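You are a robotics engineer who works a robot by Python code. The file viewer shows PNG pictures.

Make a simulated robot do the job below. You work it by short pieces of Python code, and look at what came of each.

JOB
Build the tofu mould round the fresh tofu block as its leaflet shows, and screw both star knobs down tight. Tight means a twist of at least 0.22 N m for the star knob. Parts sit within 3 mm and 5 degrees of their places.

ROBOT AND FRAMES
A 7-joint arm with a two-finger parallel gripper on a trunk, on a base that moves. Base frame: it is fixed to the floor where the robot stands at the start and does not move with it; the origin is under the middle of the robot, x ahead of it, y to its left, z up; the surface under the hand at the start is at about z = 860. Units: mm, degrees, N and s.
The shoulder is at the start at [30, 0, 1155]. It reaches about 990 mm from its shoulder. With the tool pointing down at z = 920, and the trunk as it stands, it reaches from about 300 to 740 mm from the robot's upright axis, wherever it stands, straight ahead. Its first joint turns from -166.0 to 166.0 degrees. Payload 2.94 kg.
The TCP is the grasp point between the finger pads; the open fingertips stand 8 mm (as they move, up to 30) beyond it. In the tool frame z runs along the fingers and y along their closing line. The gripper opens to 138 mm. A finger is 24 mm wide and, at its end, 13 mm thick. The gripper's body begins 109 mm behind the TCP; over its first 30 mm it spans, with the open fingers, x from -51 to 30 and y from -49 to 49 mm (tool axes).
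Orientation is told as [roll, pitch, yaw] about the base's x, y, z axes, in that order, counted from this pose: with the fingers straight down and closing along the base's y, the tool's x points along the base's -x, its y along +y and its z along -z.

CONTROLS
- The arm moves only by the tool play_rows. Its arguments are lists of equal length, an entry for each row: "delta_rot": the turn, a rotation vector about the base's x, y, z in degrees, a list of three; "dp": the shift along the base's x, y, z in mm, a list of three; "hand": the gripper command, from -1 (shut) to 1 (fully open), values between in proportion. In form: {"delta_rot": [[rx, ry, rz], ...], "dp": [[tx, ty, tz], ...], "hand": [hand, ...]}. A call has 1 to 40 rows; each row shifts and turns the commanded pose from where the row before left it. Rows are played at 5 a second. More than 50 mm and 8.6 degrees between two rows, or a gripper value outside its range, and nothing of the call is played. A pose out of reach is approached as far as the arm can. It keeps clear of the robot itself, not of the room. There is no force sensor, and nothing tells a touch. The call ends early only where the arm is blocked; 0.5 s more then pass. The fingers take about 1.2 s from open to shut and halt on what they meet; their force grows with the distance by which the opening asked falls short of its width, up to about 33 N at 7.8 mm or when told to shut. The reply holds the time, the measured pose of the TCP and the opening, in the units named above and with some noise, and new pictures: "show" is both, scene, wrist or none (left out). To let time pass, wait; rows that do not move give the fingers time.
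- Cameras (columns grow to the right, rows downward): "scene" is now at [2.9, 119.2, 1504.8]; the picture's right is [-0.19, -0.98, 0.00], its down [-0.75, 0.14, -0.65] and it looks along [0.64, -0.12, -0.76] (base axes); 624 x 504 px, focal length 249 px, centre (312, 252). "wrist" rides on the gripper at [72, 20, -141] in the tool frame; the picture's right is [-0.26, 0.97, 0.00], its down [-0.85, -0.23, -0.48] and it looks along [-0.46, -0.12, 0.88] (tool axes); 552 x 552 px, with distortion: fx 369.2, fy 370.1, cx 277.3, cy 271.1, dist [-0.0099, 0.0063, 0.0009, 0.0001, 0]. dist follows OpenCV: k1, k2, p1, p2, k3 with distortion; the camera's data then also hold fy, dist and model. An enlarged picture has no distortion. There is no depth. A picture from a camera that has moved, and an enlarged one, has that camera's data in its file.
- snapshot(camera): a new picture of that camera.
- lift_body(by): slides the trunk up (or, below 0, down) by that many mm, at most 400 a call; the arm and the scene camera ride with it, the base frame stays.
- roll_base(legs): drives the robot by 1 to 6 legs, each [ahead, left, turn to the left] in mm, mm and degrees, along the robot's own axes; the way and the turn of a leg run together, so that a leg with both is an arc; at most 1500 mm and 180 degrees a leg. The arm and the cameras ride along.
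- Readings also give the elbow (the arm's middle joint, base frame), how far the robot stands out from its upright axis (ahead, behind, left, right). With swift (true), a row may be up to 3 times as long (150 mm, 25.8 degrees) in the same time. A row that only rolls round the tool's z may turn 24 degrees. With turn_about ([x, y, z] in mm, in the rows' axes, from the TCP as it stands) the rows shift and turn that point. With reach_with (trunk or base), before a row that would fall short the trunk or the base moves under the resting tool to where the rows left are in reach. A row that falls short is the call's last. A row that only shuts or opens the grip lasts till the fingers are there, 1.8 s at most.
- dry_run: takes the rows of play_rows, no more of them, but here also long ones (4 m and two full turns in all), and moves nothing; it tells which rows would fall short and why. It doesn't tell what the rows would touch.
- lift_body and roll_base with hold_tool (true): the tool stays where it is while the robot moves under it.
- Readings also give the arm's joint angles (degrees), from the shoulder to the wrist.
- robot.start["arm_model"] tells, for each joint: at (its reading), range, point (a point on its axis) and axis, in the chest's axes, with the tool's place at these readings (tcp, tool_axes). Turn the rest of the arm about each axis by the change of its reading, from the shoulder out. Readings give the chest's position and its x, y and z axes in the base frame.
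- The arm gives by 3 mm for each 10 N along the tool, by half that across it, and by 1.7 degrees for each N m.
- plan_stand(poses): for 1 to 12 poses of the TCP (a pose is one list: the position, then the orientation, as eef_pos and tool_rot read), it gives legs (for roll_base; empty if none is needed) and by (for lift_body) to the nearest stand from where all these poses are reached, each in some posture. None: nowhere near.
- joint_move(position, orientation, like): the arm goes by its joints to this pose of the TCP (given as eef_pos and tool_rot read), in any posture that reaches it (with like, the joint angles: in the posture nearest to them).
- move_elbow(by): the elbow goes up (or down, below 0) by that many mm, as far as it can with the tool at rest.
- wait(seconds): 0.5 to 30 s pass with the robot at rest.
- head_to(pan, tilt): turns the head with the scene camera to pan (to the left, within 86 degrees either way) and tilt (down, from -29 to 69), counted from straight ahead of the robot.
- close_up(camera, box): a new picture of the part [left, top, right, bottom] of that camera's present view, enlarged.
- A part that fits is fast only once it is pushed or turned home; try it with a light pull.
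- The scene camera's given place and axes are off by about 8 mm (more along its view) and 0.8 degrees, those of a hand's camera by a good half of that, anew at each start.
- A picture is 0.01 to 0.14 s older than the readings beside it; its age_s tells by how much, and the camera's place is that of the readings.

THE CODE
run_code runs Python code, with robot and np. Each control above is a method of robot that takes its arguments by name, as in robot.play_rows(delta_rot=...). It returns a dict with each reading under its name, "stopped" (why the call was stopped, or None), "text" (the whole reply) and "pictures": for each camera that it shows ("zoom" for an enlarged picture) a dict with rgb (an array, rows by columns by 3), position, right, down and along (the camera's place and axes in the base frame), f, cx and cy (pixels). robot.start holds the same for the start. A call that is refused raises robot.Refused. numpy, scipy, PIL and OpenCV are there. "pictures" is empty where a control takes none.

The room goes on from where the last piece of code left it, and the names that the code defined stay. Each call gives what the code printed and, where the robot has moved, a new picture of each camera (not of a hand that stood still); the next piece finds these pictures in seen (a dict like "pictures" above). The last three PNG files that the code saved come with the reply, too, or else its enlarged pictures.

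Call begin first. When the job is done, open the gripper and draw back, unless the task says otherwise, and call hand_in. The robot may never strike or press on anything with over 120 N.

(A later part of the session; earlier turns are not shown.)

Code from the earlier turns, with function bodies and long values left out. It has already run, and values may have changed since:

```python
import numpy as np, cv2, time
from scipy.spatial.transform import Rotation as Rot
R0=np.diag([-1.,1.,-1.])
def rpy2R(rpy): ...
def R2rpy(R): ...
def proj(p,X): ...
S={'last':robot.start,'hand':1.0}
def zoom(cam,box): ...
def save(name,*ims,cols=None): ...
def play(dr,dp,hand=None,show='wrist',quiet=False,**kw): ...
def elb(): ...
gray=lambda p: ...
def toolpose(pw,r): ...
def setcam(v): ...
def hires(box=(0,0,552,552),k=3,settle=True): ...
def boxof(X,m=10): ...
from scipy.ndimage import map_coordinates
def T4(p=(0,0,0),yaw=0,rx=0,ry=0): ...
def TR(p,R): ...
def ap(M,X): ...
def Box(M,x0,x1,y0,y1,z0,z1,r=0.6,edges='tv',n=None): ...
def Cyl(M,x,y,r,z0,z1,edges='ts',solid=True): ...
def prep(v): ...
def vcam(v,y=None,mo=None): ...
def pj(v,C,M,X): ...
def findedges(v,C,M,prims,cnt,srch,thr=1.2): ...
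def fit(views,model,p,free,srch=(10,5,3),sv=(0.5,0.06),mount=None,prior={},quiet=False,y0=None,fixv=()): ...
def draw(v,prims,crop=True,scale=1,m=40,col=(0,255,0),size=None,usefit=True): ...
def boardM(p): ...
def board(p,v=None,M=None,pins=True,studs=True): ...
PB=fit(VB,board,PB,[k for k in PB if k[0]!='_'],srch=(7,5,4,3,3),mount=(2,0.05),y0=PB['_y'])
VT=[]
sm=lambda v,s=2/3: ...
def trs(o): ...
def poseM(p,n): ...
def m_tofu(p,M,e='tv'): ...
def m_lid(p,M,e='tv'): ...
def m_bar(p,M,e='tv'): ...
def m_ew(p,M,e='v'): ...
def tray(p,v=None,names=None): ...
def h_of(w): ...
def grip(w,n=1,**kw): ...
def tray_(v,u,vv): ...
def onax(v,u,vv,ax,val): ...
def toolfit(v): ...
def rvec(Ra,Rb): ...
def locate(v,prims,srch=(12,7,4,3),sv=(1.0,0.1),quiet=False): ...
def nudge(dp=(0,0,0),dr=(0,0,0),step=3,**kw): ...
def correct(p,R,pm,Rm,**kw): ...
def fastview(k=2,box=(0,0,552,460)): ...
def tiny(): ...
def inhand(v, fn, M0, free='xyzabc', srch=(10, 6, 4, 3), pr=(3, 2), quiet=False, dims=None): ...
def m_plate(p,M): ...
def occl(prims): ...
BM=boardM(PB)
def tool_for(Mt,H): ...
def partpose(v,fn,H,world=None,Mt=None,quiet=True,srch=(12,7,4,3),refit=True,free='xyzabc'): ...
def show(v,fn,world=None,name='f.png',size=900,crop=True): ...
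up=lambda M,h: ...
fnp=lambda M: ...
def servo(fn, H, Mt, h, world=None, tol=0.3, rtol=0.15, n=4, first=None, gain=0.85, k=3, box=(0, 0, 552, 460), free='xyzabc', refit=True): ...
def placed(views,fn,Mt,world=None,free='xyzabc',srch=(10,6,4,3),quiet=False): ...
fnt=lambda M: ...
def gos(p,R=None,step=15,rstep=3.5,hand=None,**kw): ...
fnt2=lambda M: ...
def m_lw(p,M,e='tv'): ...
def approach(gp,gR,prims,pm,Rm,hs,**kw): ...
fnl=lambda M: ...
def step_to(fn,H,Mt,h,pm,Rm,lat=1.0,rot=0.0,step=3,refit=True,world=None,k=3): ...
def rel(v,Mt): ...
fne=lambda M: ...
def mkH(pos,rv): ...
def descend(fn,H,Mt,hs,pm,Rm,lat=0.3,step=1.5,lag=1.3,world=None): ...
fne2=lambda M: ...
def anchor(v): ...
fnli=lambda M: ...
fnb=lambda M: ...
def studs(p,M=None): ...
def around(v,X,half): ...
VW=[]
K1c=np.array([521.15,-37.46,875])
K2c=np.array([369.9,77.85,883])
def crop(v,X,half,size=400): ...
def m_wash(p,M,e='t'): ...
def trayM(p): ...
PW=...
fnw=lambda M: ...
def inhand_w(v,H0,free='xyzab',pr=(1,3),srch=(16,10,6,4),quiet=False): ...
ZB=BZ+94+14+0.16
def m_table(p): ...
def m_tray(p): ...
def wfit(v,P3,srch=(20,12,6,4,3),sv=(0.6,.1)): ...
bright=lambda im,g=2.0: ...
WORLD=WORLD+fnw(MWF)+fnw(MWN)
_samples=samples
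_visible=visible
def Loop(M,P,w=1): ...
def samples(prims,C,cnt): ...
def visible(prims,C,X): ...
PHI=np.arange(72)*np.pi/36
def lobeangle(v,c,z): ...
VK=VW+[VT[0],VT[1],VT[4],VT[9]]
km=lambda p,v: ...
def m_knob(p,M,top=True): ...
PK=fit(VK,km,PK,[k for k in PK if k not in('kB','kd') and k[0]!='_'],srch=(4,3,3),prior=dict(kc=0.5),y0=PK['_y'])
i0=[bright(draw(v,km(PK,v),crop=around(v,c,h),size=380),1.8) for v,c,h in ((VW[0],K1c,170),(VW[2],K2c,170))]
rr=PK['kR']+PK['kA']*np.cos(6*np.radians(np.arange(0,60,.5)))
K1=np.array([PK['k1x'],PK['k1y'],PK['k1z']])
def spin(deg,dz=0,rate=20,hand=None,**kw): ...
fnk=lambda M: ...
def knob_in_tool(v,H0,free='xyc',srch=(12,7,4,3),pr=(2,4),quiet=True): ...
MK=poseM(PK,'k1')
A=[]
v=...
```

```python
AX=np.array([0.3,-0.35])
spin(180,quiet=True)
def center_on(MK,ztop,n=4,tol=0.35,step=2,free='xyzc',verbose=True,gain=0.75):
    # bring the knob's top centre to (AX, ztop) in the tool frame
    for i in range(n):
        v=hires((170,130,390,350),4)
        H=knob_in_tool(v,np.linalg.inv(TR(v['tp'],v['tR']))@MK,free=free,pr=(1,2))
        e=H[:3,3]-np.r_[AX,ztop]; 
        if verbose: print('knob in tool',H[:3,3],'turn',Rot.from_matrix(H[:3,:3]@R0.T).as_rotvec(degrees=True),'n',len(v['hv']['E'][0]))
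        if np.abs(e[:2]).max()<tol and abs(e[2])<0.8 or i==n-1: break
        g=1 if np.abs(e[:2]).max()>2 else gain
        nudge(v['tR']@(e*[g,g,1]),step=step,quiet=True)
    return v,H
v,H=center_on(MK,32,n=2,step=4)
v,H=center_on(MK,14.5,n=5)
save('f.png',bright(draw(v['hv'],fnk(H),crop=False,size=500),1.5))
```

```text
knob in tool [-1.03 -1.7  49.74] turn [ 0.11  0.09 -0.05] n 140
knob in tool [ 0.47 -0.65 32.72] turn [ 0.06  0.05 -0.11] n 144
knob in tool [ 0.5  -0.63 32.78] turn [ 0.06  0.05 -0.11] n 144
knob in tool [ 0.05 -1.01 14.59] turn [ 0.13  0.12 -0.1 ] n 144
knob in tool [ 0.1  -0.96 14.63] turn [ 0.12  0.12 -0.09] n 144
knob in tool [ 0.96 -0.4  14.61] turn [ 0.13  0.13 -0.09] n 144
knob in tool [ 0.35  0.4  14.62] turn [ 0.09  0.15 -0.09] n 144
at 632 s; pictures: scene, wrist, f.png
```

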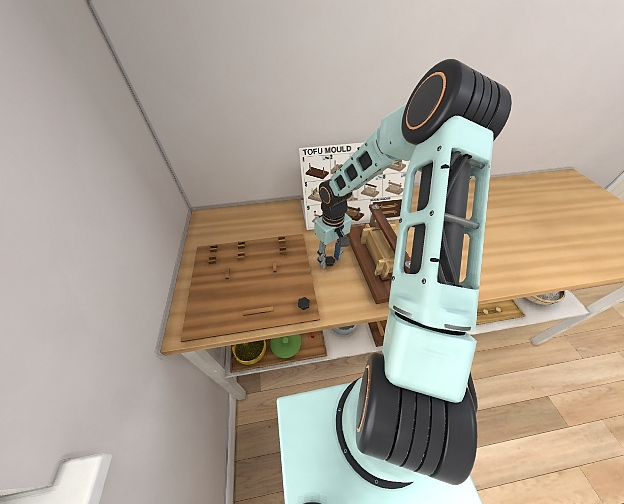

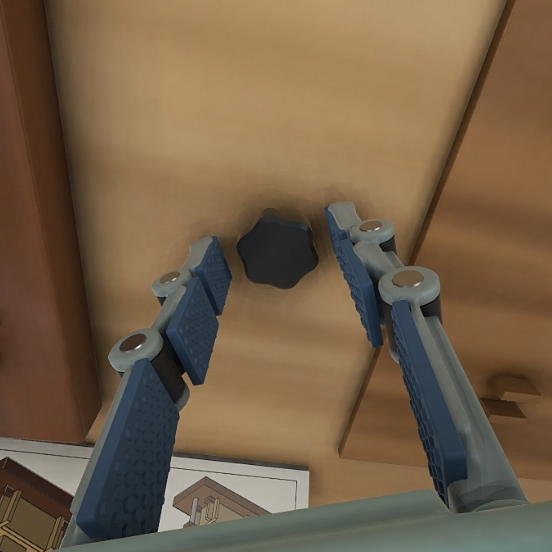

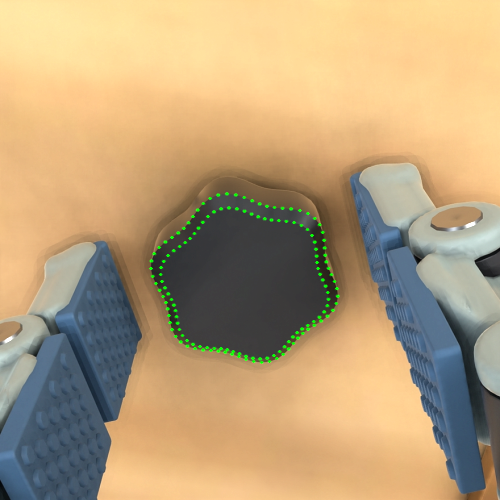

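```python
grip(39,n=2); grip(30,n=3)
nudge([0,0,20],step=3)
v=hires((170,130,390,350),4); HK=knob_in_tool(v,H,free='xyzabc',pr=(1,1),quiet=False); print(v['w']); anchor(v)
i0=bright(draw(v['hv'],fnk(HK),crop=False,size=450),1.5)
KH=25.25
gos(S['cmdp']+[20,0,150],[0,0,60],step=25,rstep=7,quiet=True)
MtK=lambda s,yaw: T4(ap(BM,[s*PB['post'],0,ZB+3+KH]),yaw)
p,R=tool_for(up(MtK(1,140),35),HK); print(p,R2rpy(R))
R=rpy2R([0,0,140])
gos([600,-110,p[2]],[0,0,100],step=25,rstep=7,quiet=True)
gos(p,R,step=20,rstep=7); print(S['last']['text'].split('\n')[6])
v=hires((0,0,552,490),3)
Mt=MtK(1,140); pm,Rm,_=partpose(v,fnk,HK,Mt=Mt,refit=False)
save('f.png',i0,draw(v,WORLD+fnk(v['Mp']),size=800))
```

```text
t 632.8 pos [521.6, -38.0, 900.0] rot [0.1, -0.1, 24.1] w 38.6 err [-0.69  0.47  1.07] [ 0.13 -0.05 -0.1 ] J [26.2, 49.0, 28.6, 103.2, -36.4, 37.3, -0.3]
t 633.8 pos [521.6, -38.0, 900.0] rot [0.1, -0.1, 24.1] w 37.9 err [-0.69  0.47  1.07] [ 0.13 -0.05 -0.1 ] J [26.2, 49.0, 28.6, 103.2, -36.4, 37.3, -0.3]
t 635.6 pos [520.4, -36.4, 919.1] rot [0.1, -0.1, 24.1] w 37.9 err [-1.89  2.07  0.17] [ 0.13 -0.05 -0.1 ] J [27.1, 46.8, 29.9, 103.6, -35.0, 39.1, -1.3]
x=0.02(0.09) y=-0.85(0.10) z=0.01(0.33) a=-0.02(0.33) b=-0.11(0.38) c=-0.00(0.25) | n 119 medres 0.11 inl 0.97
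in hand: pos [ 0.34 -0.44 14.64] rot [ 0.07  0.03 -0.09]
37.9
[ 625.57 -218.52 1078.55] [  0.07  -0.03 139.91]
t 643.0 pos [626.1, -220.5, 1079.5] rot [0.1, 0.0, 140.1] w 37.9 err [ 0.53 -1.98  0.95] [-0.08  0.06  0.1 ] J [45.3, 60.3, 57.9, 59.6, -48.0, 81.6, -137.8]
joints allow a turn about the tool's z of: [340.0, -40.0]
part vs place: d [-0.77  1.82 36.34] rot [-0.07 -0.09  0.15] | in hand [ 0.34 -0.44 14.64] [ 0.07  0.03 -0.09] | vis-read [-0.5   1.02  0.26] n 812
at 643 s; pictures: scene, wrist, f.png
```

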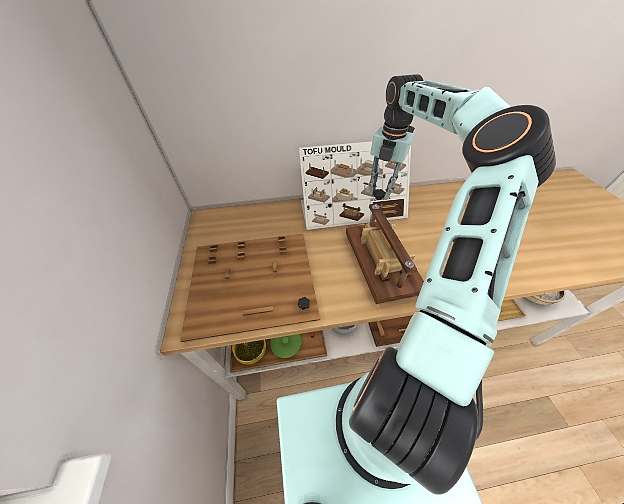

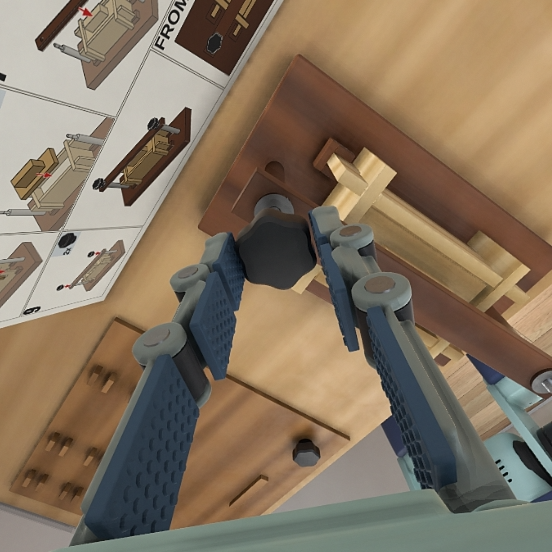

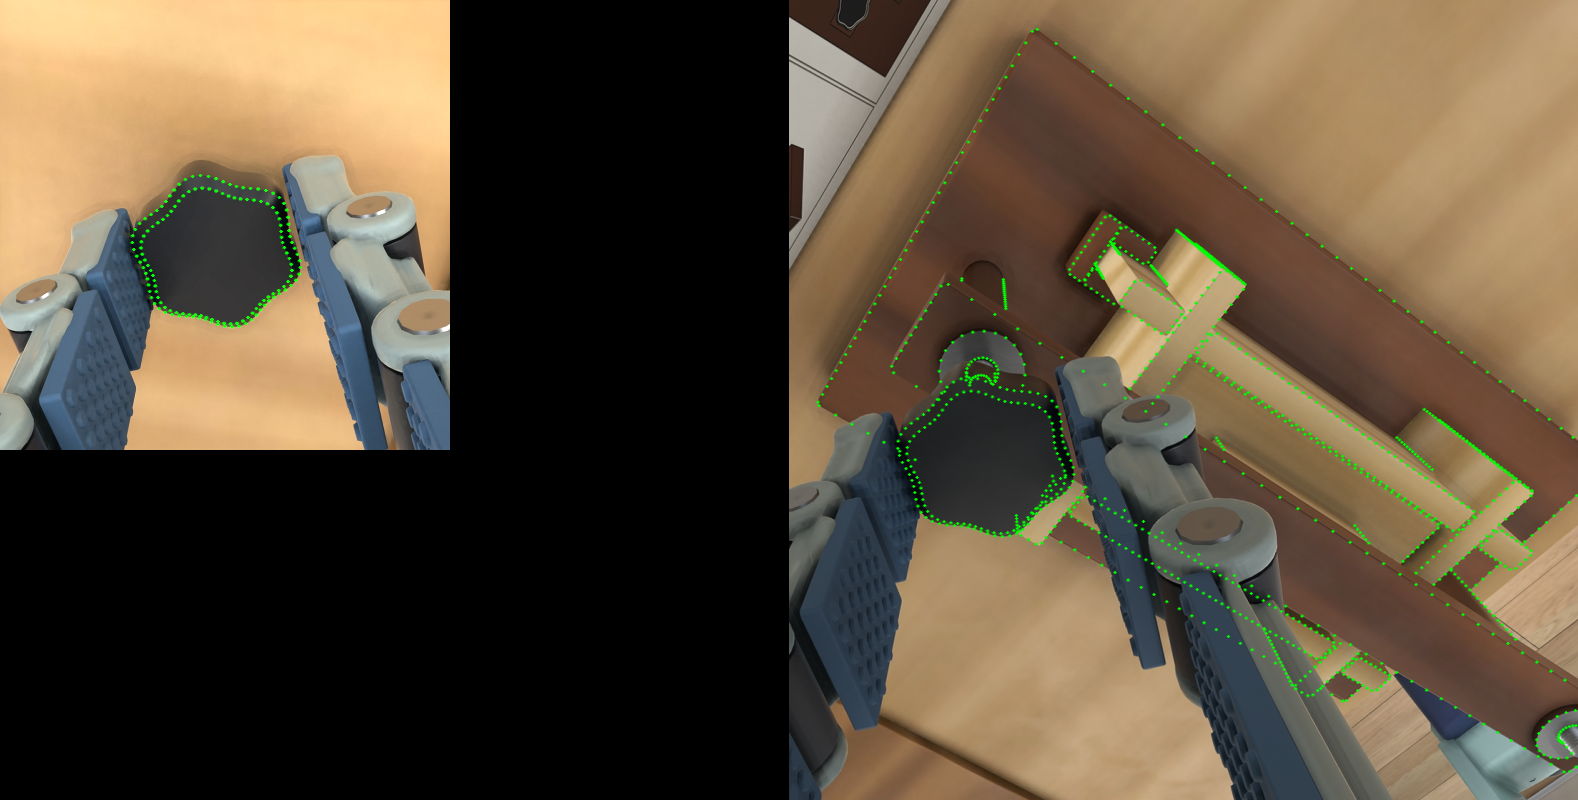

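```python
def m_knob(p,M,top=True):
    r=p['kR']+p['kA']*np.cos(6*PHI); r2=16.0+1.09*np.cos(6*PHI)
    P=[Loop(M,np.c_[r*np.cos(PHI),r*np.sin(PHI),np.full(72,-p['kc'])])]
    if top: P+=[Loop(M,np.c_[r2*np.cos(PHI),r2*np.sin(PHI),np.zeros(72)],0.6)]
    return P+[Cyl(M,0,0,15.5,-12,-0.3,''),Cyl(M,0,0,19,-15,-8,''),Cyl(M,0,0,11,-25,-12,'')]
v,pm,Rm,ok=descend(fnk,HK,Mt,[22,15,12],pm,Rm,lat=0.75,step=2)
for i in range(3):
    if np.abs(rel(v,Mt)[:2]).max()<0.45: break
    v,pm,Rm,ok=descend(fnk,HK,Mt,[11.5],pm,Rm,lat=0.7,step=2)
if np.abs(rel(v,Mt)[:2]).max()<0.7:
    v,pm,Rm,ok=descend(fnk,HK,Mt,[9.5,8,6.5,5],pm,Rm,lat=0.3,step=0.7,lag=0.9)
print(ok,S['cmdp']-pm)
save('f.png',zoom('scene',[355,185,407,227]))
```

```text
part vs place: d [ 0.33  0.56 21.15] rot [-0.06 -0.1   0.15] | in hand [ 0.34 -0.44 14.64] [ 0.07  0.03 -0.09] | vis-read [-0.31 -0.08 -0.32] n 778
part vs place: d [ 0.05  0.45 15.26] rot [-0.05 -0.09  0.16] | in hand [ 0.34 -0.44 14.64] [ 0.07  0.03 -0.09] | vis-read [-0.63  0.91 -0.03] n 766
part vs place: d [-0.04  0.39 12.83] rot [-0.07 -0.09  0.16] | in hand [ 0.34 -0.44 14.64] [ 0.07  0.03 -0.09] | vis-read [-0.38  0.62  0.11] n 761
part vs place: d [-0.33 -0.91  9.07] rot [-0.08 -0.09  0.15] | in hand [ 0.34 -0.44 14.64] [ 0.07  0.03 -0.09] | vis-read [-0.61  1.06 -0.04] n 757
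part vs place: d [ 0.39 -0.16  7.56] rot [-0.06 -0.08  0.15] | in hand [ 0.34 -0.44 14.64] [ 0.07  0.03 -0.09] | vis-read [-0.33 -0.06  0.33] n 744
part vs place: d [-0.06  0.62  6.42] rot [-0.07 -0.08  0.17] | in hand [ 0.34 -0.44 14.64] [ 0.07  0.03 -0.09] | vis-read [-1.07  0.49  0.13] n 760
part vs place: d [ 0.16 -0.09  4.44] rot [-0.08 -0.1   0.22] | in hand [ 0.34 -0.44 14.64] [ 0.07  0.03 -0.09] | vis-read [0.33 1.59 0.6 ] n 747
True [ 1.17  1.67 -0.06]
at 654 s; pictures: scene, wrist, f.png
```

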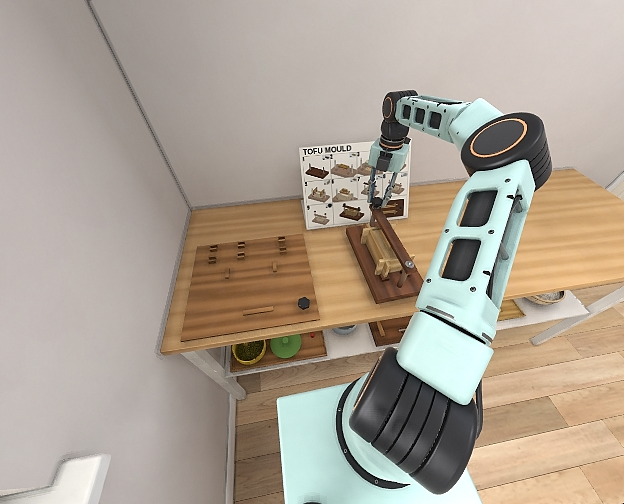

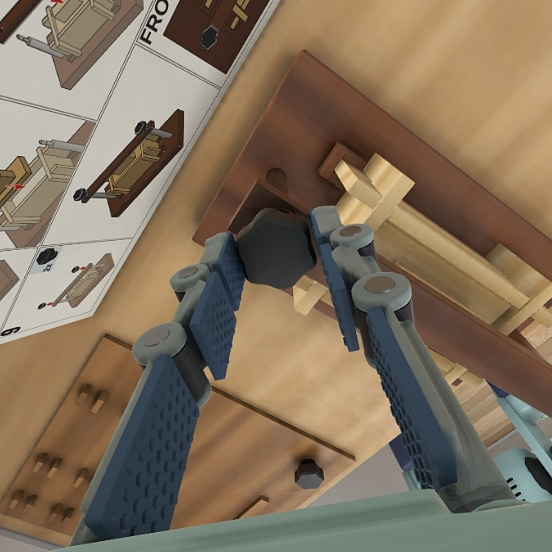

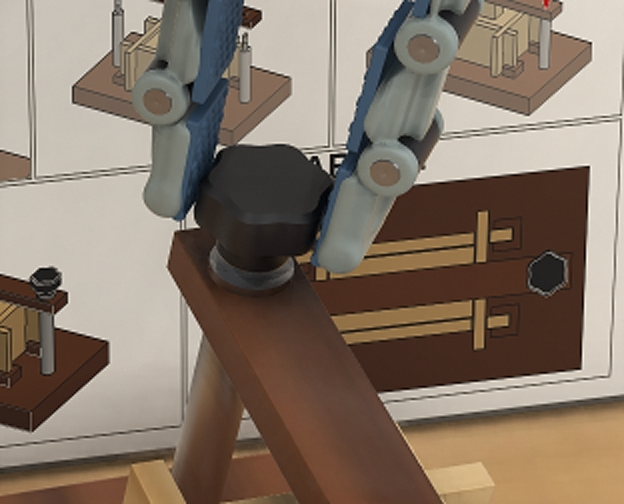

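```python
z0=S['cmdp'][2]-4.44
for i in range(4):
    nudge([0,0,-1.0],step=0.5,quiet=True)
    v=hires((0,0,552,490),3); pm,Rm,_=partpose(v,fnk,HK,Mt=Mt,refit=False); lag=rel(v,Mt)[2]-(S['cmdp'][2]-z0); print('lag',lag)
    if lag>1.6: break
knob_in_tool(v,HK,free='xyzabc',pr=(1,1),quiet=False)
save('f.png',zoom('scene',[355,185,407,227]))
```

```text
part vs place: d [ 0.16 -0.09  4.43] rot [-0.07 -0.09  0.22] | in hand [ 0.34 -0.44 14.64] [ 0.07  0.03 -0.09] | vis-read [0.33 1.55 0.59] n 742
lag 0.9897929865630886
part vs place: d [ 0.18 -0.09  4.38] rot [-0.06 -0.05  0.21] | in hand [ 0.34 -0.44 14.64] [ 0.07  0.03 -0.09] | vis-read [0.33 1.55 0.52] n 743
lag 1.9418925531292643
x=0.02(0.12) y=-0.02(0.15) z=0.07(0.47) a=-0.00(0.44) b=-0.02(0.51) c=-0.02(0.35) | n 97 medres 0.06 inl 0.98
in hand: pos [ 0.36 -0.46 14.7 ] rot [ 0.07  0.01 -0.11]
at 656 s; pictures: scene, wrist, f.png
```

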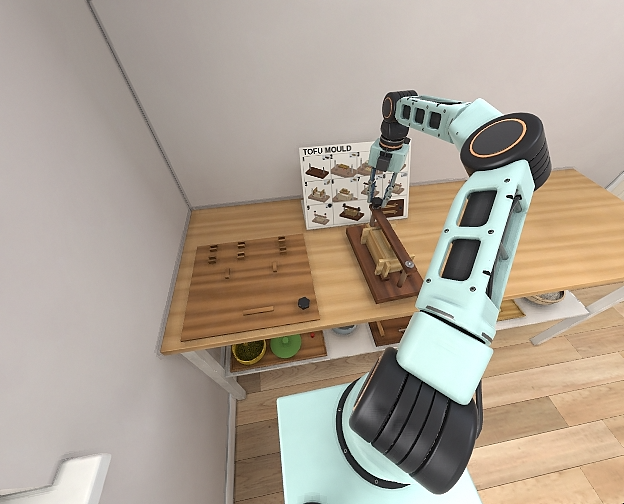

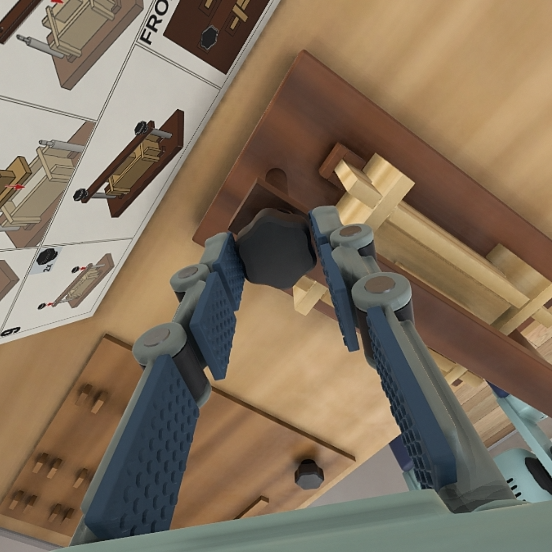

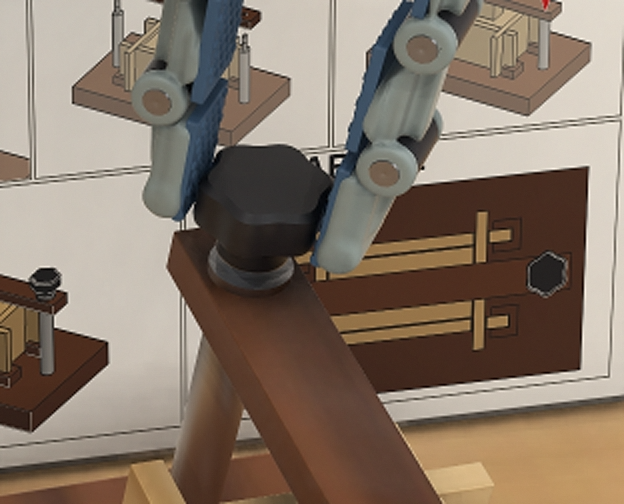

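```python
def kcheck(s,HK,k=3,lab=''):
    v=hires((0,0,552,490),k)
    H=knob_in_tool(v,HK,free='xyzc',pr=(0.7,2),srch=(8,5,3))
    pm,Rm=locate(v,WORLD+occl(fnk(TR(v['tp'],v['tR'])@H)),quiet=True)
    Mp=TR(pm,Rm)@H; v['Mp']=Mp; d=Mp[:3,3]-MtK(s,0)[:3,3]; ya=np.degrees(np.arctan2(Mp[1,0],Mp[0,0]))
    print(lab,'knob d',d,'ang %.2f'%ya,'| hand',H[:3,3],'%.2f'%Rot.from_matrix(H[:3,:3]@R0.T).as_rotvec(degrees=True)[2],'| rot lag',rvec(Rm,S['cmdR']),'pos lag',pm-S['cmdp'],'vis-read',pm-v['tp'],'w',v['w'],'J7',S['last']['joint angles'][6])
    v['d']=d; v['ya']=ya; v['lag']=rvec(Rm,S['cmdR'])[2]; v['H']=H; v['pm']=pm; v['Rm']=Rm
    return v
v=kcheck(1,HK)
for i in range(2):
    spin(-60,dz=-0.1,rate=10,quiet=True); v=kcheck(1,v['H'])
    if v['lag']>0.9: break
tiny()
```

```text
knob d [-0.04  0.17  4.37] ang 140.22 | hand [ 0.38 -0.45 14.67] -0.11 | rot lag [0.03 0.07 0.11] pos lag [-1.2  -1.64  2.03] vis-read [0.31 1.55 0.55] w 37.9 J7 -136.7
 knob d [-0.02  0.19  4.52] ang 80.08 | hand [ 0.43 -0.44 14.65] -0.12 | rot lag [-0.05  0.03 -0.04] pos lag [-0.96 -1.    2.25] vis-read [0.48 1.15 0.37] w 37.9 J7 -79.9
 knob d [-0.13  0.1   4.26] ang 20.14 | hand [ 0.4  -0.45 14.7 ] -0.11 | rot lag [ 0.04 -0.08  0.03] pos lag [-0.51 -1.05  2.15] vis-read [0.26 0.49 0.78] w 37.9 J7 -23.8
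at 661 s; pictures: scene, wrist, x.png
```

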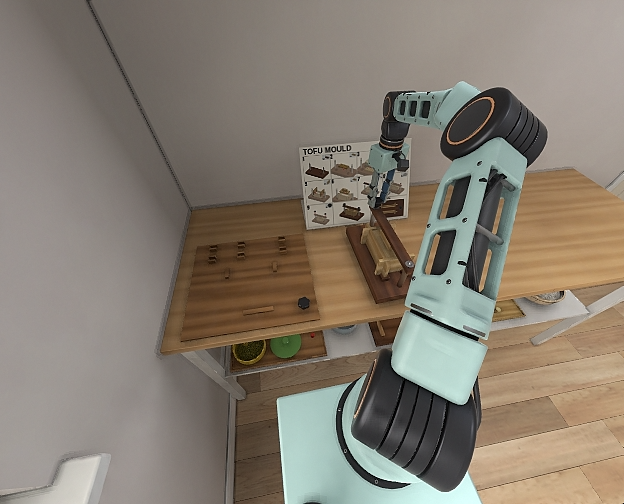

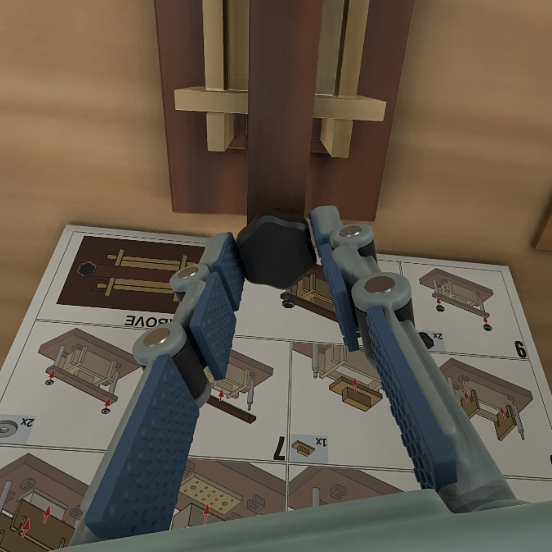

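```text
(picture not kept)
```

```python
for i in range(3):
    spin(-60,dz=-0.15,rate=10,quiet=True); v=kcheck(1,v['H'])
    if v['lag']>0.9: break
print(S['last']['text'].split('\n')[6])
tiny()
```

```text
knob d [0.04 0.09 4.14] ang -39.84 | hand [ 0.37 -0.44 14.73] -0.17 | rot lag [-0.03 -0.16 -0.01] pos lag [-0.02 -1.51  2.21] vis-read [0.21 0.16 0.76] w 37.9 J7 31.4
 knob d [0.   0.1  3.56] ang -99.54 | hand [ 0.38 -0.44 14.73] -0.18 | rot lag [-0.13 -0.07  0.28] pos lag [-0.24 -2.02  1.77] vis-read [-0.13  0.2   1.18] w 37.9 J7 86.2
 knob d [0.27 0.18 3.7 ] ang -159.65 | hand [ 0.41 -0.43 14.7 ] -0.21 | rot lag [-0.24 -0.03  0.14] pos lag [-0.56 -2.01  2.03] vis-read [0.95 0.39 0.67] w 37.9 J7 141.1
trunk travel left (down, up): [-440.0, 14.0]
at 667 s; pictures: scene, wrist, x.png
```

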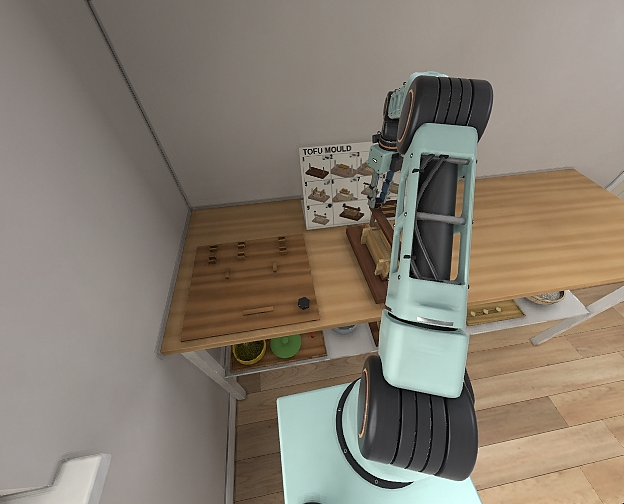

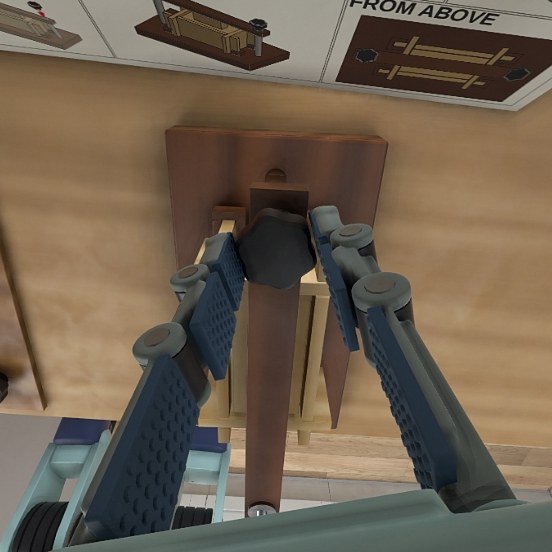

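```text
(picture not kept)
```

```python
def regrip(s,v,back=300,sq=34.5,open_=50):
    Mk=v['Mp'].copy()
    nudge([0,0,max(0,(v['pm']-S['cmdp'])[2]-0.2)],step=1,quiet=True)
    grip(open_,n=2,quiet=True)
    spin(back,rate=18,quiet=True)
    # the same knob, named by the lobe that faces the hand now
    Mk=Mk@T4((0,0,0),60*round(back/60))
    v2,H=center_on(Mk,14.7,n=4,tol=0.55,free='xyzc',gain=0.65,verbose=False)
    print('regrip at',H[:3,3],Rot.from_matrix(H[:3,:3]@R0.T).as_rotvec(degrees=True))
    grip(42,n=1,quiet=True); grip(sq,n=3,quiet=True)
    return kcheck(s,H,lab='gripped')
def stroke(s,v,degs=(100,100,100),pitch=1.25):
    c0=Rot.from_matrix(v['H'][:3,:3]@R0.T).as_rotvec(degrees=True)[2]
    for dg in degs:
        spin(-dg,dz=-pitch*dg/360,rate=10,quiet=True); v=kcheck(s,v['H'])
        c=Rot.from_matrix(v['H'][:3,:3]@R0.T).as_rotvec(degrees=True)[2]
        if abs(c-c0)>1.5 or v['lag']>0.7 or len(v['hv']['E'][0])<50: print('resists'); return v,True
    return v,False
v=regrip(1,v); v,tight=stroke(1,v)
save('f.png',bright(draw(v['hv'],fnk(v['H']),size=400),1.5))
```

```text
regrip at [ 0.74 -0.03 14.32] [-0.08  0.02 -0.17]
gripped knob d [0.04 0.17 3.61] ang 140.35 | hand [ 0.73 -0.44 14.37] -0.16 | rot lag [-0.15 -0.11  0.19] pos lag [-1.51 -1.02  1.34] vis-read [0.22 1.23 0.23] w 37.9 J7 -136.3
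 knob d [-0.03  0.1   3.28] ang 40.46 | hand [ 0.63 -0.44 14.58] -0.26 | rot lag [0.05 0.   0.21] pos lag [-0.51 -0.52  1.58] vis-read [-0.1   1.23  0.23] w 37.9 J7 -42.5
 knob d [0.04 0.13 3.07] ang -59.55 | hand [ 0.63 -0.45 14.54] -0.31 | rot lag [-0.01 -0.06  0.14] pos lag [ 0.05 -1.54  1.67] vis-read [-0.14  0.2   0.09] w 37.9 J7 49.8
 knob d [0.48 0.18 2.83] ang -159.45 | hand [ 0.76 -0.44 14.38] -0.29 | rot lag [-0.05 -0.26  0.26] pos lag [-0.83 -1.84  1.61] vis-read [0.09 0.53 0.56] w 37.9 J7 140.1
at 684 s; pictures: scene, wrist, f.png
```

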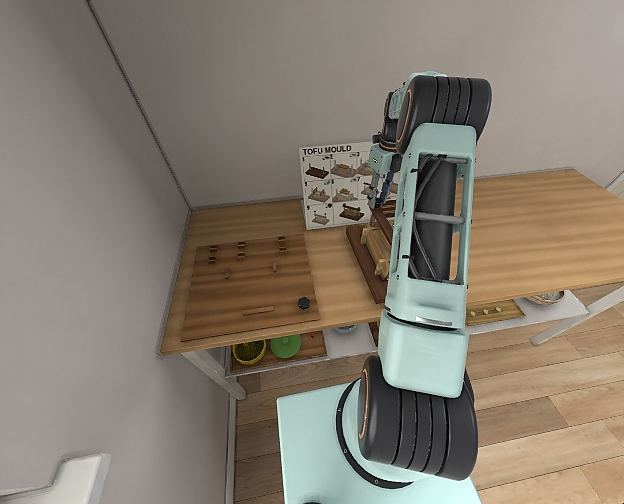

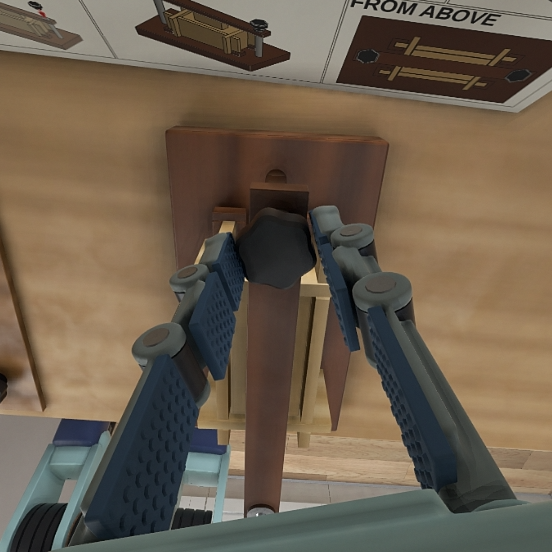

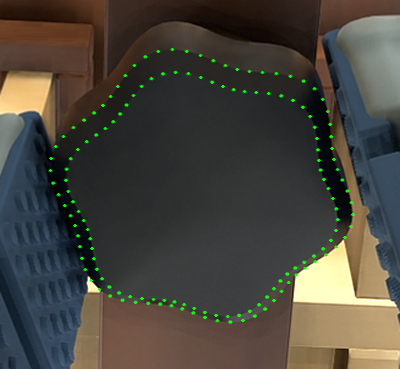

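```python
for k in range(2):
    v=regrip(1,v); v,tight=stroke(1,v,degs=(100,100,100) if v['d'][2]>2.2 else (50,)*6,pitch=1.15)
    if tight: break
save('f.png',bright(draw(v['hv'],fnk(v['H']),size=400),1.5))
```

```text
regrip at [ 0.59 -0.51 14.48] [ 0.13  0.21 -0.41]
gripped knob d [0.06 0.18 2.61] ang 140.56 | hand [ 0.61 -0.44 14.54] -0.46 | rot lag [-0.1  -0.11  0.1 ] pos lag [-1.29 -1.32  2.76] vis-read [-0.47  0.32 -0.07] w 37.9 J7 -136.2
 knob d [-0.12  0.09  2.32] ang 40.57 | hand [ 0.48 -0.45 14.77] -0.50 | rot lag [ 0.02 -0.16  0.07] pos lag [-0.67 -0.84  3.02] vis-read [ 0.27 -0.13  0.87] w 37.9 J7 -42.4
 knob d [0.01 0.19 2.19] ang -59.04 | hand [ 0.58 -0.42 14.61] -0.54 | rot lag [0.06 0.04 0.43] pos lag [ 0.09 -1.7   3.05] vis-read [0.03 0.27 0.29] w 37.9 J7 49.5
 knob d [0.41 0.11 1.75] ang -159.19 | hand [ 0.51 -0.47 14.73] -0.55 | rot lag [0.01 0.12 0.26] pos lag [-0.45 -2.09  3.05] vis-read [-0.22  1.24  0.53] w 37.9 J7 140.4
regrip at [ 0.83 -0.05 14.67] [ 0.11 -0.14 -0.48]
gripped knob d [-0.02  0.22  1.41] ang 140.88 | hand [ 0.82 -0.45 14.74] -0.51 | rot lag [-0.06 -0.08  0.37] pos lag [-1.72 -0.87  2.27] vis-read [-1.04 -0.23 -0.43] w 38.1 J7 -136.2
 knob d [0.08 0.33 1.13] ang 90.80 | hand [ 0.68 -0.45 14.96] -0.48 | rot lag [0.08 0.   0.32] pos lag [-1.14 -0.29  2.38] vis-read [-0.98  0.6  -0.37] w 38.1 J7 -89.2
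 knob d [0.04 0.13 1.  ] ang 40.85 | hand [ 0.68 -0.42 15.02] -0.60 | rot lag [ 0.19 -0.01  0.25] pos lag [-0.48 -0.43  2.47] vis-read [-0.74  0.92 -0.33] w 38.1 J7 -42.4
 knob d [-0.09  0.11  1.16] ang -8.87 | hand [ 0.85 -0.42 14.87] -0.75 | rot lag [0.18 0.18 0.38] pos lag [ 0.1  -0.94  2.63] vis-read [-0.94  0.04 -0.18] w 38.1 J7 3.5
 knob d [0.03 0.14 0.97] ang -58.62 | hand [ 0.9  -0.5  15.41] -1.07 | rot lag [-0.09  0.21  0.31] pos lag [ 0.21 -1.64  3.14] vis-read [-1.09 -0.11  0.82] w 38.1 J7 49.7
 knob d [0.02 0.08 0.23] ang -108.74 | hand [ 0.86 -0.53 15.54] -1.19 | rot lag [0.05 0.28 0.07] pos lag [-0.47 -2.21  2.7 ] vis-read [-0.85 -0.12  0.82] w 38.1 J7 95.4
 knob d [0.07 0.15 0.39] ang -158.71 | hand [ 0.7  -0.53 15.89] -1.35 | rot lag [-0.    0.27 -0.06] pos lag [-1.1  -1.86  3.37] vis-read [-0.08  0.62 -0.07] w 38.1 J7 141.4
at 724 s; pictures: scene, wrist, f.png
```

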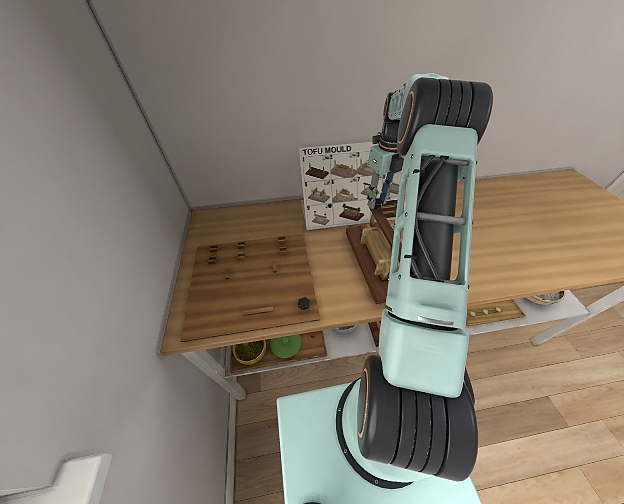

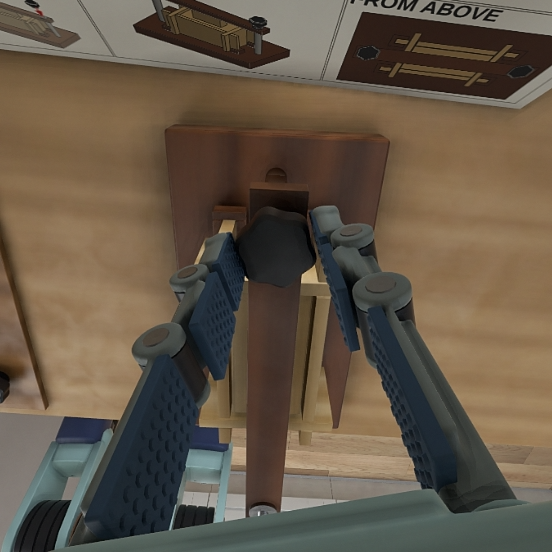

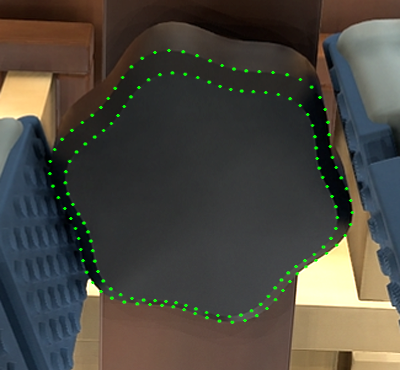

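```python
v=regrip(1,v); v,tight=stroke(1,v,degs=(20,)*15,pitch=1.2)
print(rvec(v['Rm'],v['tR']))
save('f.png',bright(draw(v['hv'],fnk(v['H']),size=400),1.5))
```

```text
regrip at [ 0.33 -0.47 14.88] [-0.38 -0.34 -1.37]
gripped knob d [-0.04  0.25  0.15] ang 141.48 | hand [ 0.34 -0.5  14.95] -1.31 | rot lag [ 0.06 -0.08  0.17] pos lag [-1.61 -1.72  4.04] vis-read [-0.48  1.03  0.47] w 37.9 J7 -136.5
 knob d [-0.05  0.28  0.06] ang 121.55 | hand [ 0.37 -0.49 14.94] -1.37 | rot lag [-0.06 -0.17  0.18] pos lag [-1.67 -1.42  4.01] vis-read [-0.6   1.02  0.6 ] w 37.9 J7 -117.2
 knob d [0.08 0.26 0.24] ang 101.50 | hand [ 0.43 -0.5  14.89] -1.33 | rot lag [-0.26 -0.2   0.17] pos lag [-1.51 -1.13  4.2 ] vis-read [-0.15  0.91  0.83] w 37.9 J7 -98.4
 knob d [0.09 0.23 0.13] ang 81.46 | hand [ 0.45 -0.47 14.89] -1.36 | rot lag [-0.28 -0.02  0.1 ] pos lag [-1.28 -0.96  4.16] vis-read [-0.4   0.6   0.93] w 37.9 J7 -79.2
 knob d [-0.08  0.18  0.16] ang 61.59 | hand [ 0.38 -0.48 15.01] -1.44 | rot lag [-0.07 -0.05  0.15] pos lag [-1.29 -1.03  4.37] vis-read [-0.26  1.96  1.21] w 37.9 J7 -60.9
 knob d [-0.04  0.1   0.09] ang 41.64 | hand [ 0.5  -0.47 14.9 ] -1.43 | rot lag [-0.25  0.12  0.22] pos lag [-0.9  -0.95  4.26] vis-read [-0.31  0.4   0.2 ] w 37.9 J7 -42.6
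 knob d [-0.11  0.08  0.04] ang 21.74 | hand [ 0.5  -0.47 14.87] -1.53 | rot lag [-0.01  0.11  0.22] pos lag [-0.74 -1.09  4.25] vis-read [-0.21 -0.14  0.67] w 37.9 J7 -23.5
 knob d [-0.08  0.09  0.04] ang 1.76 | hand [ 0.51 -0.49 14.86] -1.55 | rot lag [0.05 0.12 0.21] pos lag [-0.51 -1.23  4.3 ] vis-read [-0.13  0.47  1.23] w 37.9 J7 -5.3
 knob d [0.07 0.07 0.12] ang -18.42 | hand [ 0.57 -0.49 14.8 ] -1.57 | rot lag [0.16 0.33 0.  ] pos lag [-0.11 -1.51  4.39] vis-read [-0.28  0.61  1.19] w 37.9 J7 12.9
 knob d [0.08 0.08 0.07] ang -38.20 | hand [ 0.56 -0.5  14.79] -1.62 | rot lag [0.15 0.21 0.18] pos lag [-0.08 -1.73  4.4 ] vis-read [-0.72  0.81  0.22] w 37.9 J7 31.6
 knob d [0.05 0.09 0.01] ang -58.07 | hand [ 0.6  -0.47 14.74] -1.64 | rot lag [0.32 0.15 0.29] pos lag [-0.18 -2.07  4.36] vis-read [-0.91  0.7   1.12] w 37.9 J7 49.4
 knob d [ 0.07  0.11 -0.39] ang -77.80 | hand [ 0.56 -0.49 14.79] -1.77 | rot lag [0.18 0.06 0.43] pos lag [-0.3  -2.2   4.08] vis-read [-0.    0.37  0.85] w 37.9 J7 67.4
 knob d [-0.04  0.   -0.74] ang -93.39 | hand [ 0.43 -0.53 15.71] -6.17 | rot lag [-0.21  0.21  0.44] pos lag [-0.5  -2.24  4.72] vis-read [-0.26  1.21  0.86] w 37.5 J7 86.7
resists
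[-0.09  0.    0.11]
at 749 s; pictures: scene, wrist, f.png
```

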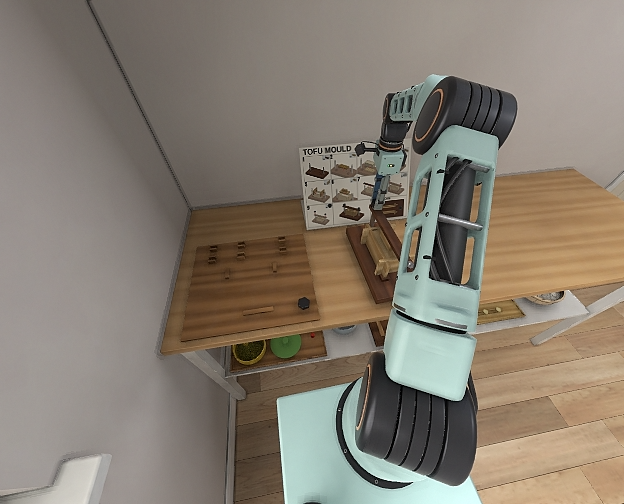

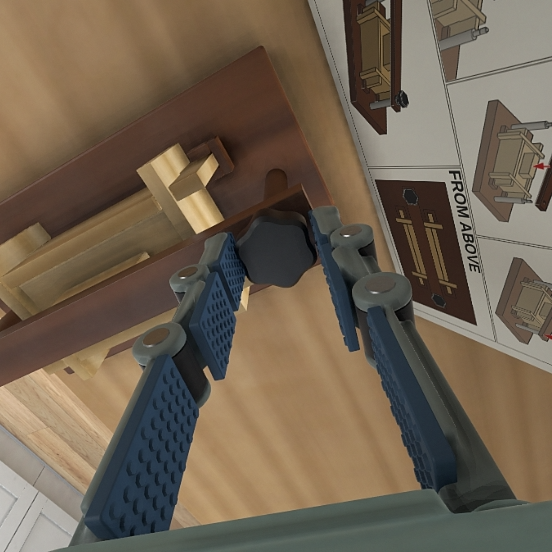

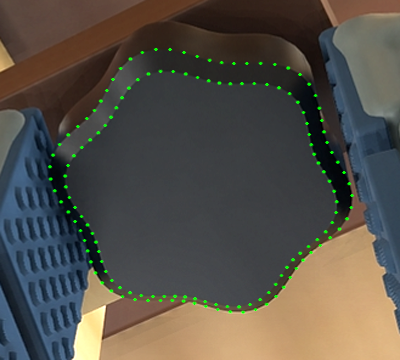

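```python
grip(50,n=2,quiet=True)
v=kcheck(1,v['H'],lab='open')
S['cmdp']=v['pm'].copy(); S['cmdR']=v['Rm'].copy()
spin(6,rate=3,quiet=True); spin(3,rate=3,quiet=True); spin(-3,rate=1,quiet=True)
v2,H=center_on(v['Mp'],14.5,n=4,tol=0.5,free='xyzc',gain=0.65,verbose=False)
v=kcheck(1,H,lab='centred')
grip(42,n=1,quiet=True); grip(0,n=3,quiet=True)
v=kcheck(1,v['H'],lab='gripped'); lag0=v['lag']
for i in range(4):
    r=spin(-1.5,rate=1.5,quiet=True); e=rvec(rpy2R(r['tool_rot']),S['cmdR'])[2]
    v=kcheck(1,v['H'],lab='now %.2f'%e)
    if v['lag']-lag0>0.9: break
print(rvec(v['Rm'],v['tR'])); tiny()
```

```text
open knob d [-0.03  0.1  -0.56] ang -93.15 | hand [-0.11 -0.54 15.68] -6.41 | rot lag [0.03 0.08 0.44] pos lag [-0.43 -1.68  4.86] vis-read [-0.43 -0.49 -0.25] w 50.2 J7 86.5
centred knob d [ 0.02  0.08 -0.66] ang -93.14 | hand [ 0.17 -0.81 14.35] -0.31 | rot lag [-0.03  0.06  0.11] pos lag [ 1.26 -0.26  0.53] vis-read [-0.6  -0.17  0.16] w 50.2 J7 80.8
gripped knob d [ 0.01  0.03 -0.75] ang -93.16 | hand [ 0.13 -0.52 14.39] -0.27 | rot lag [-0.02  0.12  0.13] pos lag [ 0.99 -0.25  0.48] vis-read [-0.53 -0.17  0.15] w 37.9 J7 80.8
now 0.36 knob d [ 0.01  0.01 -0.8 ] ang -94.54 | hand [ 0.13 -0.52 14.4 ] -0.26 | rot lag [-0.01  0.14  0.26] pos lag [ 0.98 -0.29  0.43] vis-read [-0.65 -0.07  0.31] w 37.9 J7 82.0
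now 0.06 knob d [-0.01 -0.02 -0.86] ang -96.33 | hand [ 0.12 -0.52 14.42] -0.31 | rot lag [-0.02  0.14 -0.07] pos lag [ 0.95 -0.31  0.39] vis-read [-1.   -0.39  0.69] w 37.9 J7 83.6
now 0.16 knob d [-0.04 -0.02 -0.89] ang -97.75 | hand [ 0.1  -0.52 14.44] -0.30 | rot lag [-0.03  0.17  0.01] pos lag [ 0.94 -0.3   0.39] vis-read [-0.57 -0.41  0.13] w 37.9 J7 84.9
now 0.26 knob d [-0.05  0.02 -0.77] ang -99.08 | hand [ 0.08 -0.53 14.47] -0.36 | rot lag [-0.06  0.16  0.12] pos lag [ 0.93 -0.26  0.53] vis-read [-0.74  0.33  0.29] w 37.9 J7 86.2
[-0.01  0.02  0.07]
at 762 s; pictures: scene, wrist, x.png
```

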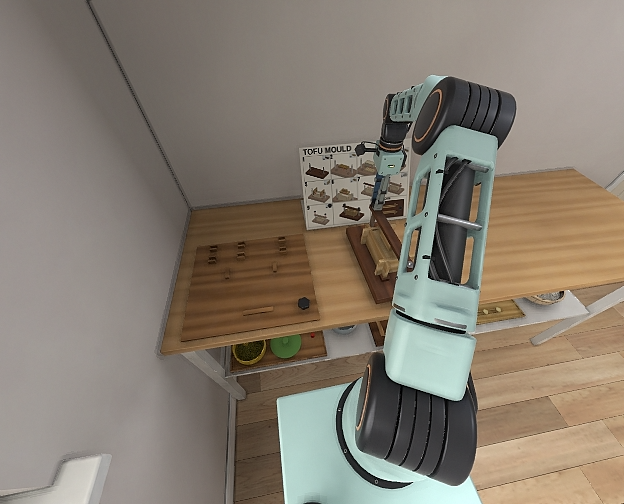

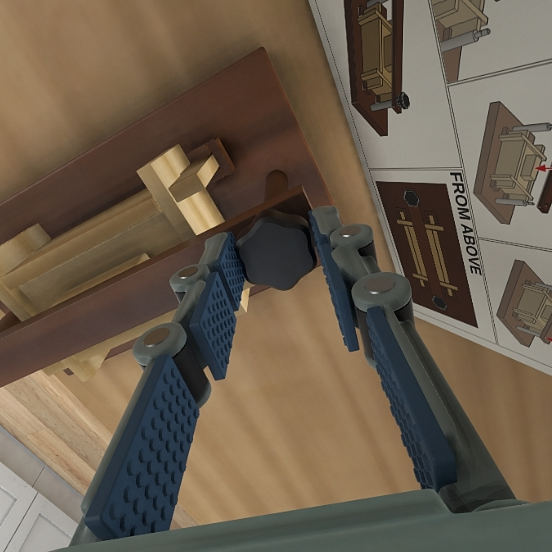

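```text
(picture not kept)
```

```python
def tighten(s,v,lag0,n=12,dg=4,lim=0.85):
    c0=Rot.from_matrix(v['H'][:3,:3]@R0.T).as_rotvec(degrees=True)[2]
    for i in range(n):
        if S['last']['joint angles'][6]>158: print('wrist near its end'); return v,False
        r=spin(-dg,rate=2,quiet=True); e=rvec(rpy2R(r['tool_rot']),S['cmdR'])[2]
        v=hires((0,0,552,490),3)
        H=knob_in_tool(v,TR(np.zeros(3),np.eye(3))@vH[0],free='xyzc',pr=(0.7,2),srch=(10,6,3)); vH[0]=H
        pm,Rm=locate(v,WORLD+occl(fnk(TR(v['tp'],v['tR'])@H)),quiet=True)
        Mp=TR(pm,Rm)@H; d=Mp[:3,3]-MtK(s,0)[:3,3]; ya=np.degrees(np.arctan2(Mp[1,0],Mp[0,0])); c=Rot.from_matrix(H[:3,:3]@R0.T).as_rotvec(degrees=True)[2]
        v.update(Mp=Mp,d=d,ya=ya,lag=rvec(Rm,S['cmdR'])[2],H=H,pm=pm,Rm=Rm)
        print('ang %.2f z %.2f slip %.2f lag vis %.2f read %.2f first %.2f board turn %.2f w %.1f'%(ya,d[2],c-c0,v['lag']-lag0,rvec(v['tR'],S['cmdR'])[2]-lag0,e-lag0,-rvec(Rm,v['tR'])[2],v['w']),pm-v['tp'])
        if v['lag']-lag0>lim or abs(c-c0)>1.5 or abs(rvec(Rm,v['tR'])[2])>0.6: return v,True
    return v,False
vH=[v['H']]
v,tight=tighten(1,v,0.0); tiny()
```

```text
ang -103.25 z -0.74 slip -0.00 lag vis -0.05 read -0.15 first 0.06 board turn -0.10 w 37.9 [-0.48 -0.12  0.73]
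ang -106.81 z -0.82 slip -0.16 lag vis 0.24 read 0.15 first 0.46 board turn -0.09 w 37.9 [-0.6  -0.06  0.07]
ang -110.90 z -0.77 slip -0.21 lag vis 0.09 read 0.11 first 0.26 board turn 0.02 w 37.9 [-1.06  0.12 -0.  ]
ang -115.00 z -0.50 slip -0.20 lag vis 0.00 read -0.07 first 0.06 board turn -0.07 w 37.9 [ 0.12 -0.43  0.46]
ang -118.99 z -0.46 slip -0.16 lag vis 0.05 read -0.01 first 0.26 board turn -0.06 w 37.9 [-0.37  0.09  0.37]
ang -122.90 z -0.52 slip -0.27 lag vis 0.03 read -0.09 first 0.36 board turn -0.12 w 37.9 [-0.75  0.06  0.7 ]
ang -126.55 z -0.49 slip -0.50 lag vis 0.15 read 0.02 first 0.66 board turn -0.13 w 37.9 [-1.15  0.32  0.87]
ang -130.60 z -0.48 slip -0.49 lag vis 0.11 read 0.02 first 0.46 board turn -0.09 w 37.9 [-0.99  0.07  0.54]
ang -134.47 z -0.40 slip -0.54 lag vis 0.19 read 0.14 first 0.46 board turn -0.05 w 37.9 [-0.8   0.28  0.38]
ang -138.44 z -0.22 slip -0.54 lag vis 0.22 read 0.07 first 0.46 board turn -0.15 w 37.9 [-0.59  0.5   0.79]
ang -142.24 z -0.25 slip -0.68 lag vis 0.29 read 0.18 first 0.56 board turn -0.11 w 37.9 [-0.81 -0.31  0.61]
ang -146.00 z -0.33 slip -0.87 lag vis 0.33 read 0.29 first 0.56 board turn -0.05 w 37.9 [-0.56  0.01  0.52]
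at 777 s; pictures: scene, wrist, x.png
```

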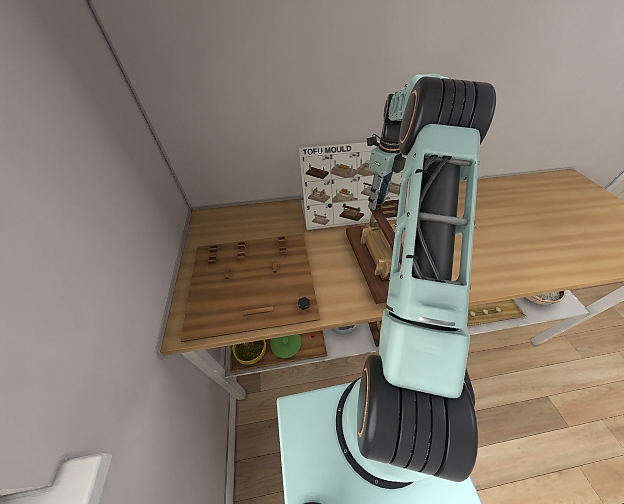

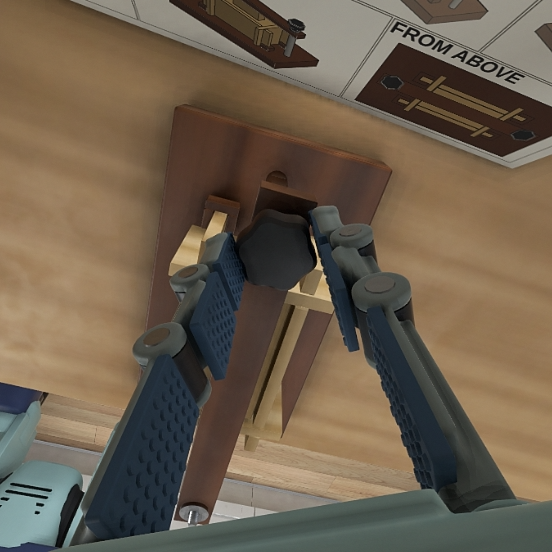

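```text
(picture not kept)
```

```python
v,tight=tighten(1,v,0.0,n=8,lim=0.8); print(tight,S['last']['joint angles']); tiny()
```

```text
ang -149.86 z -0.29 slip -0.09 lag vis 0.38 read 0.29 first 0.76 board turn -0.10 w 37.9 [-0.58  0.25  0.33]
ang -153.97 z -0.35 slip -0.16 lag vis 0.20 read 0.18 first 0.56 board turn -0.02 w 37.9 [-0.68  0.16  0.37]
ang -157.52 z -0.35 slip -0.66 lag vis 0.16 read 0.08 first 0.46 board turn -0.08 w 37.9 [-0.13  0.18  0.86]
ang -159.16 z -0.37 slip -2.89 lag vis 0.28 read 0.22 first 0.56 board turn -0.07 w 37.7 [-1.52  0.84  0.08]
True [21.0, 50.3, 1.6, 63.2, -1.1, 66.2, 143.8]
at 781 s; pictures: scene, wrist, x.png
```

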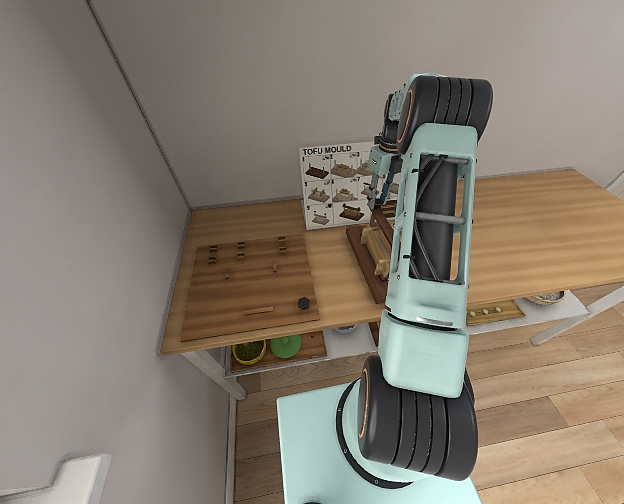

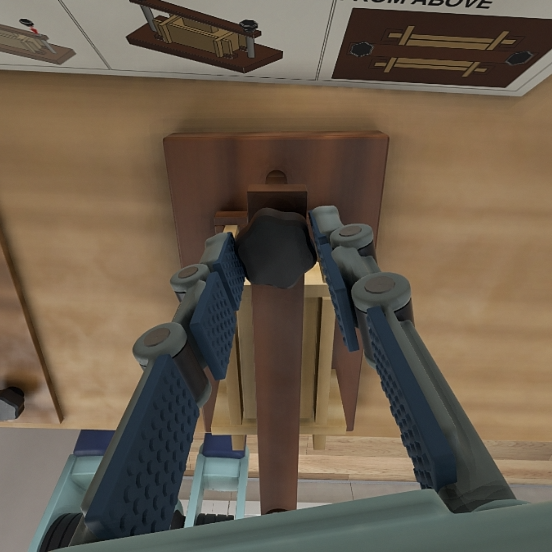

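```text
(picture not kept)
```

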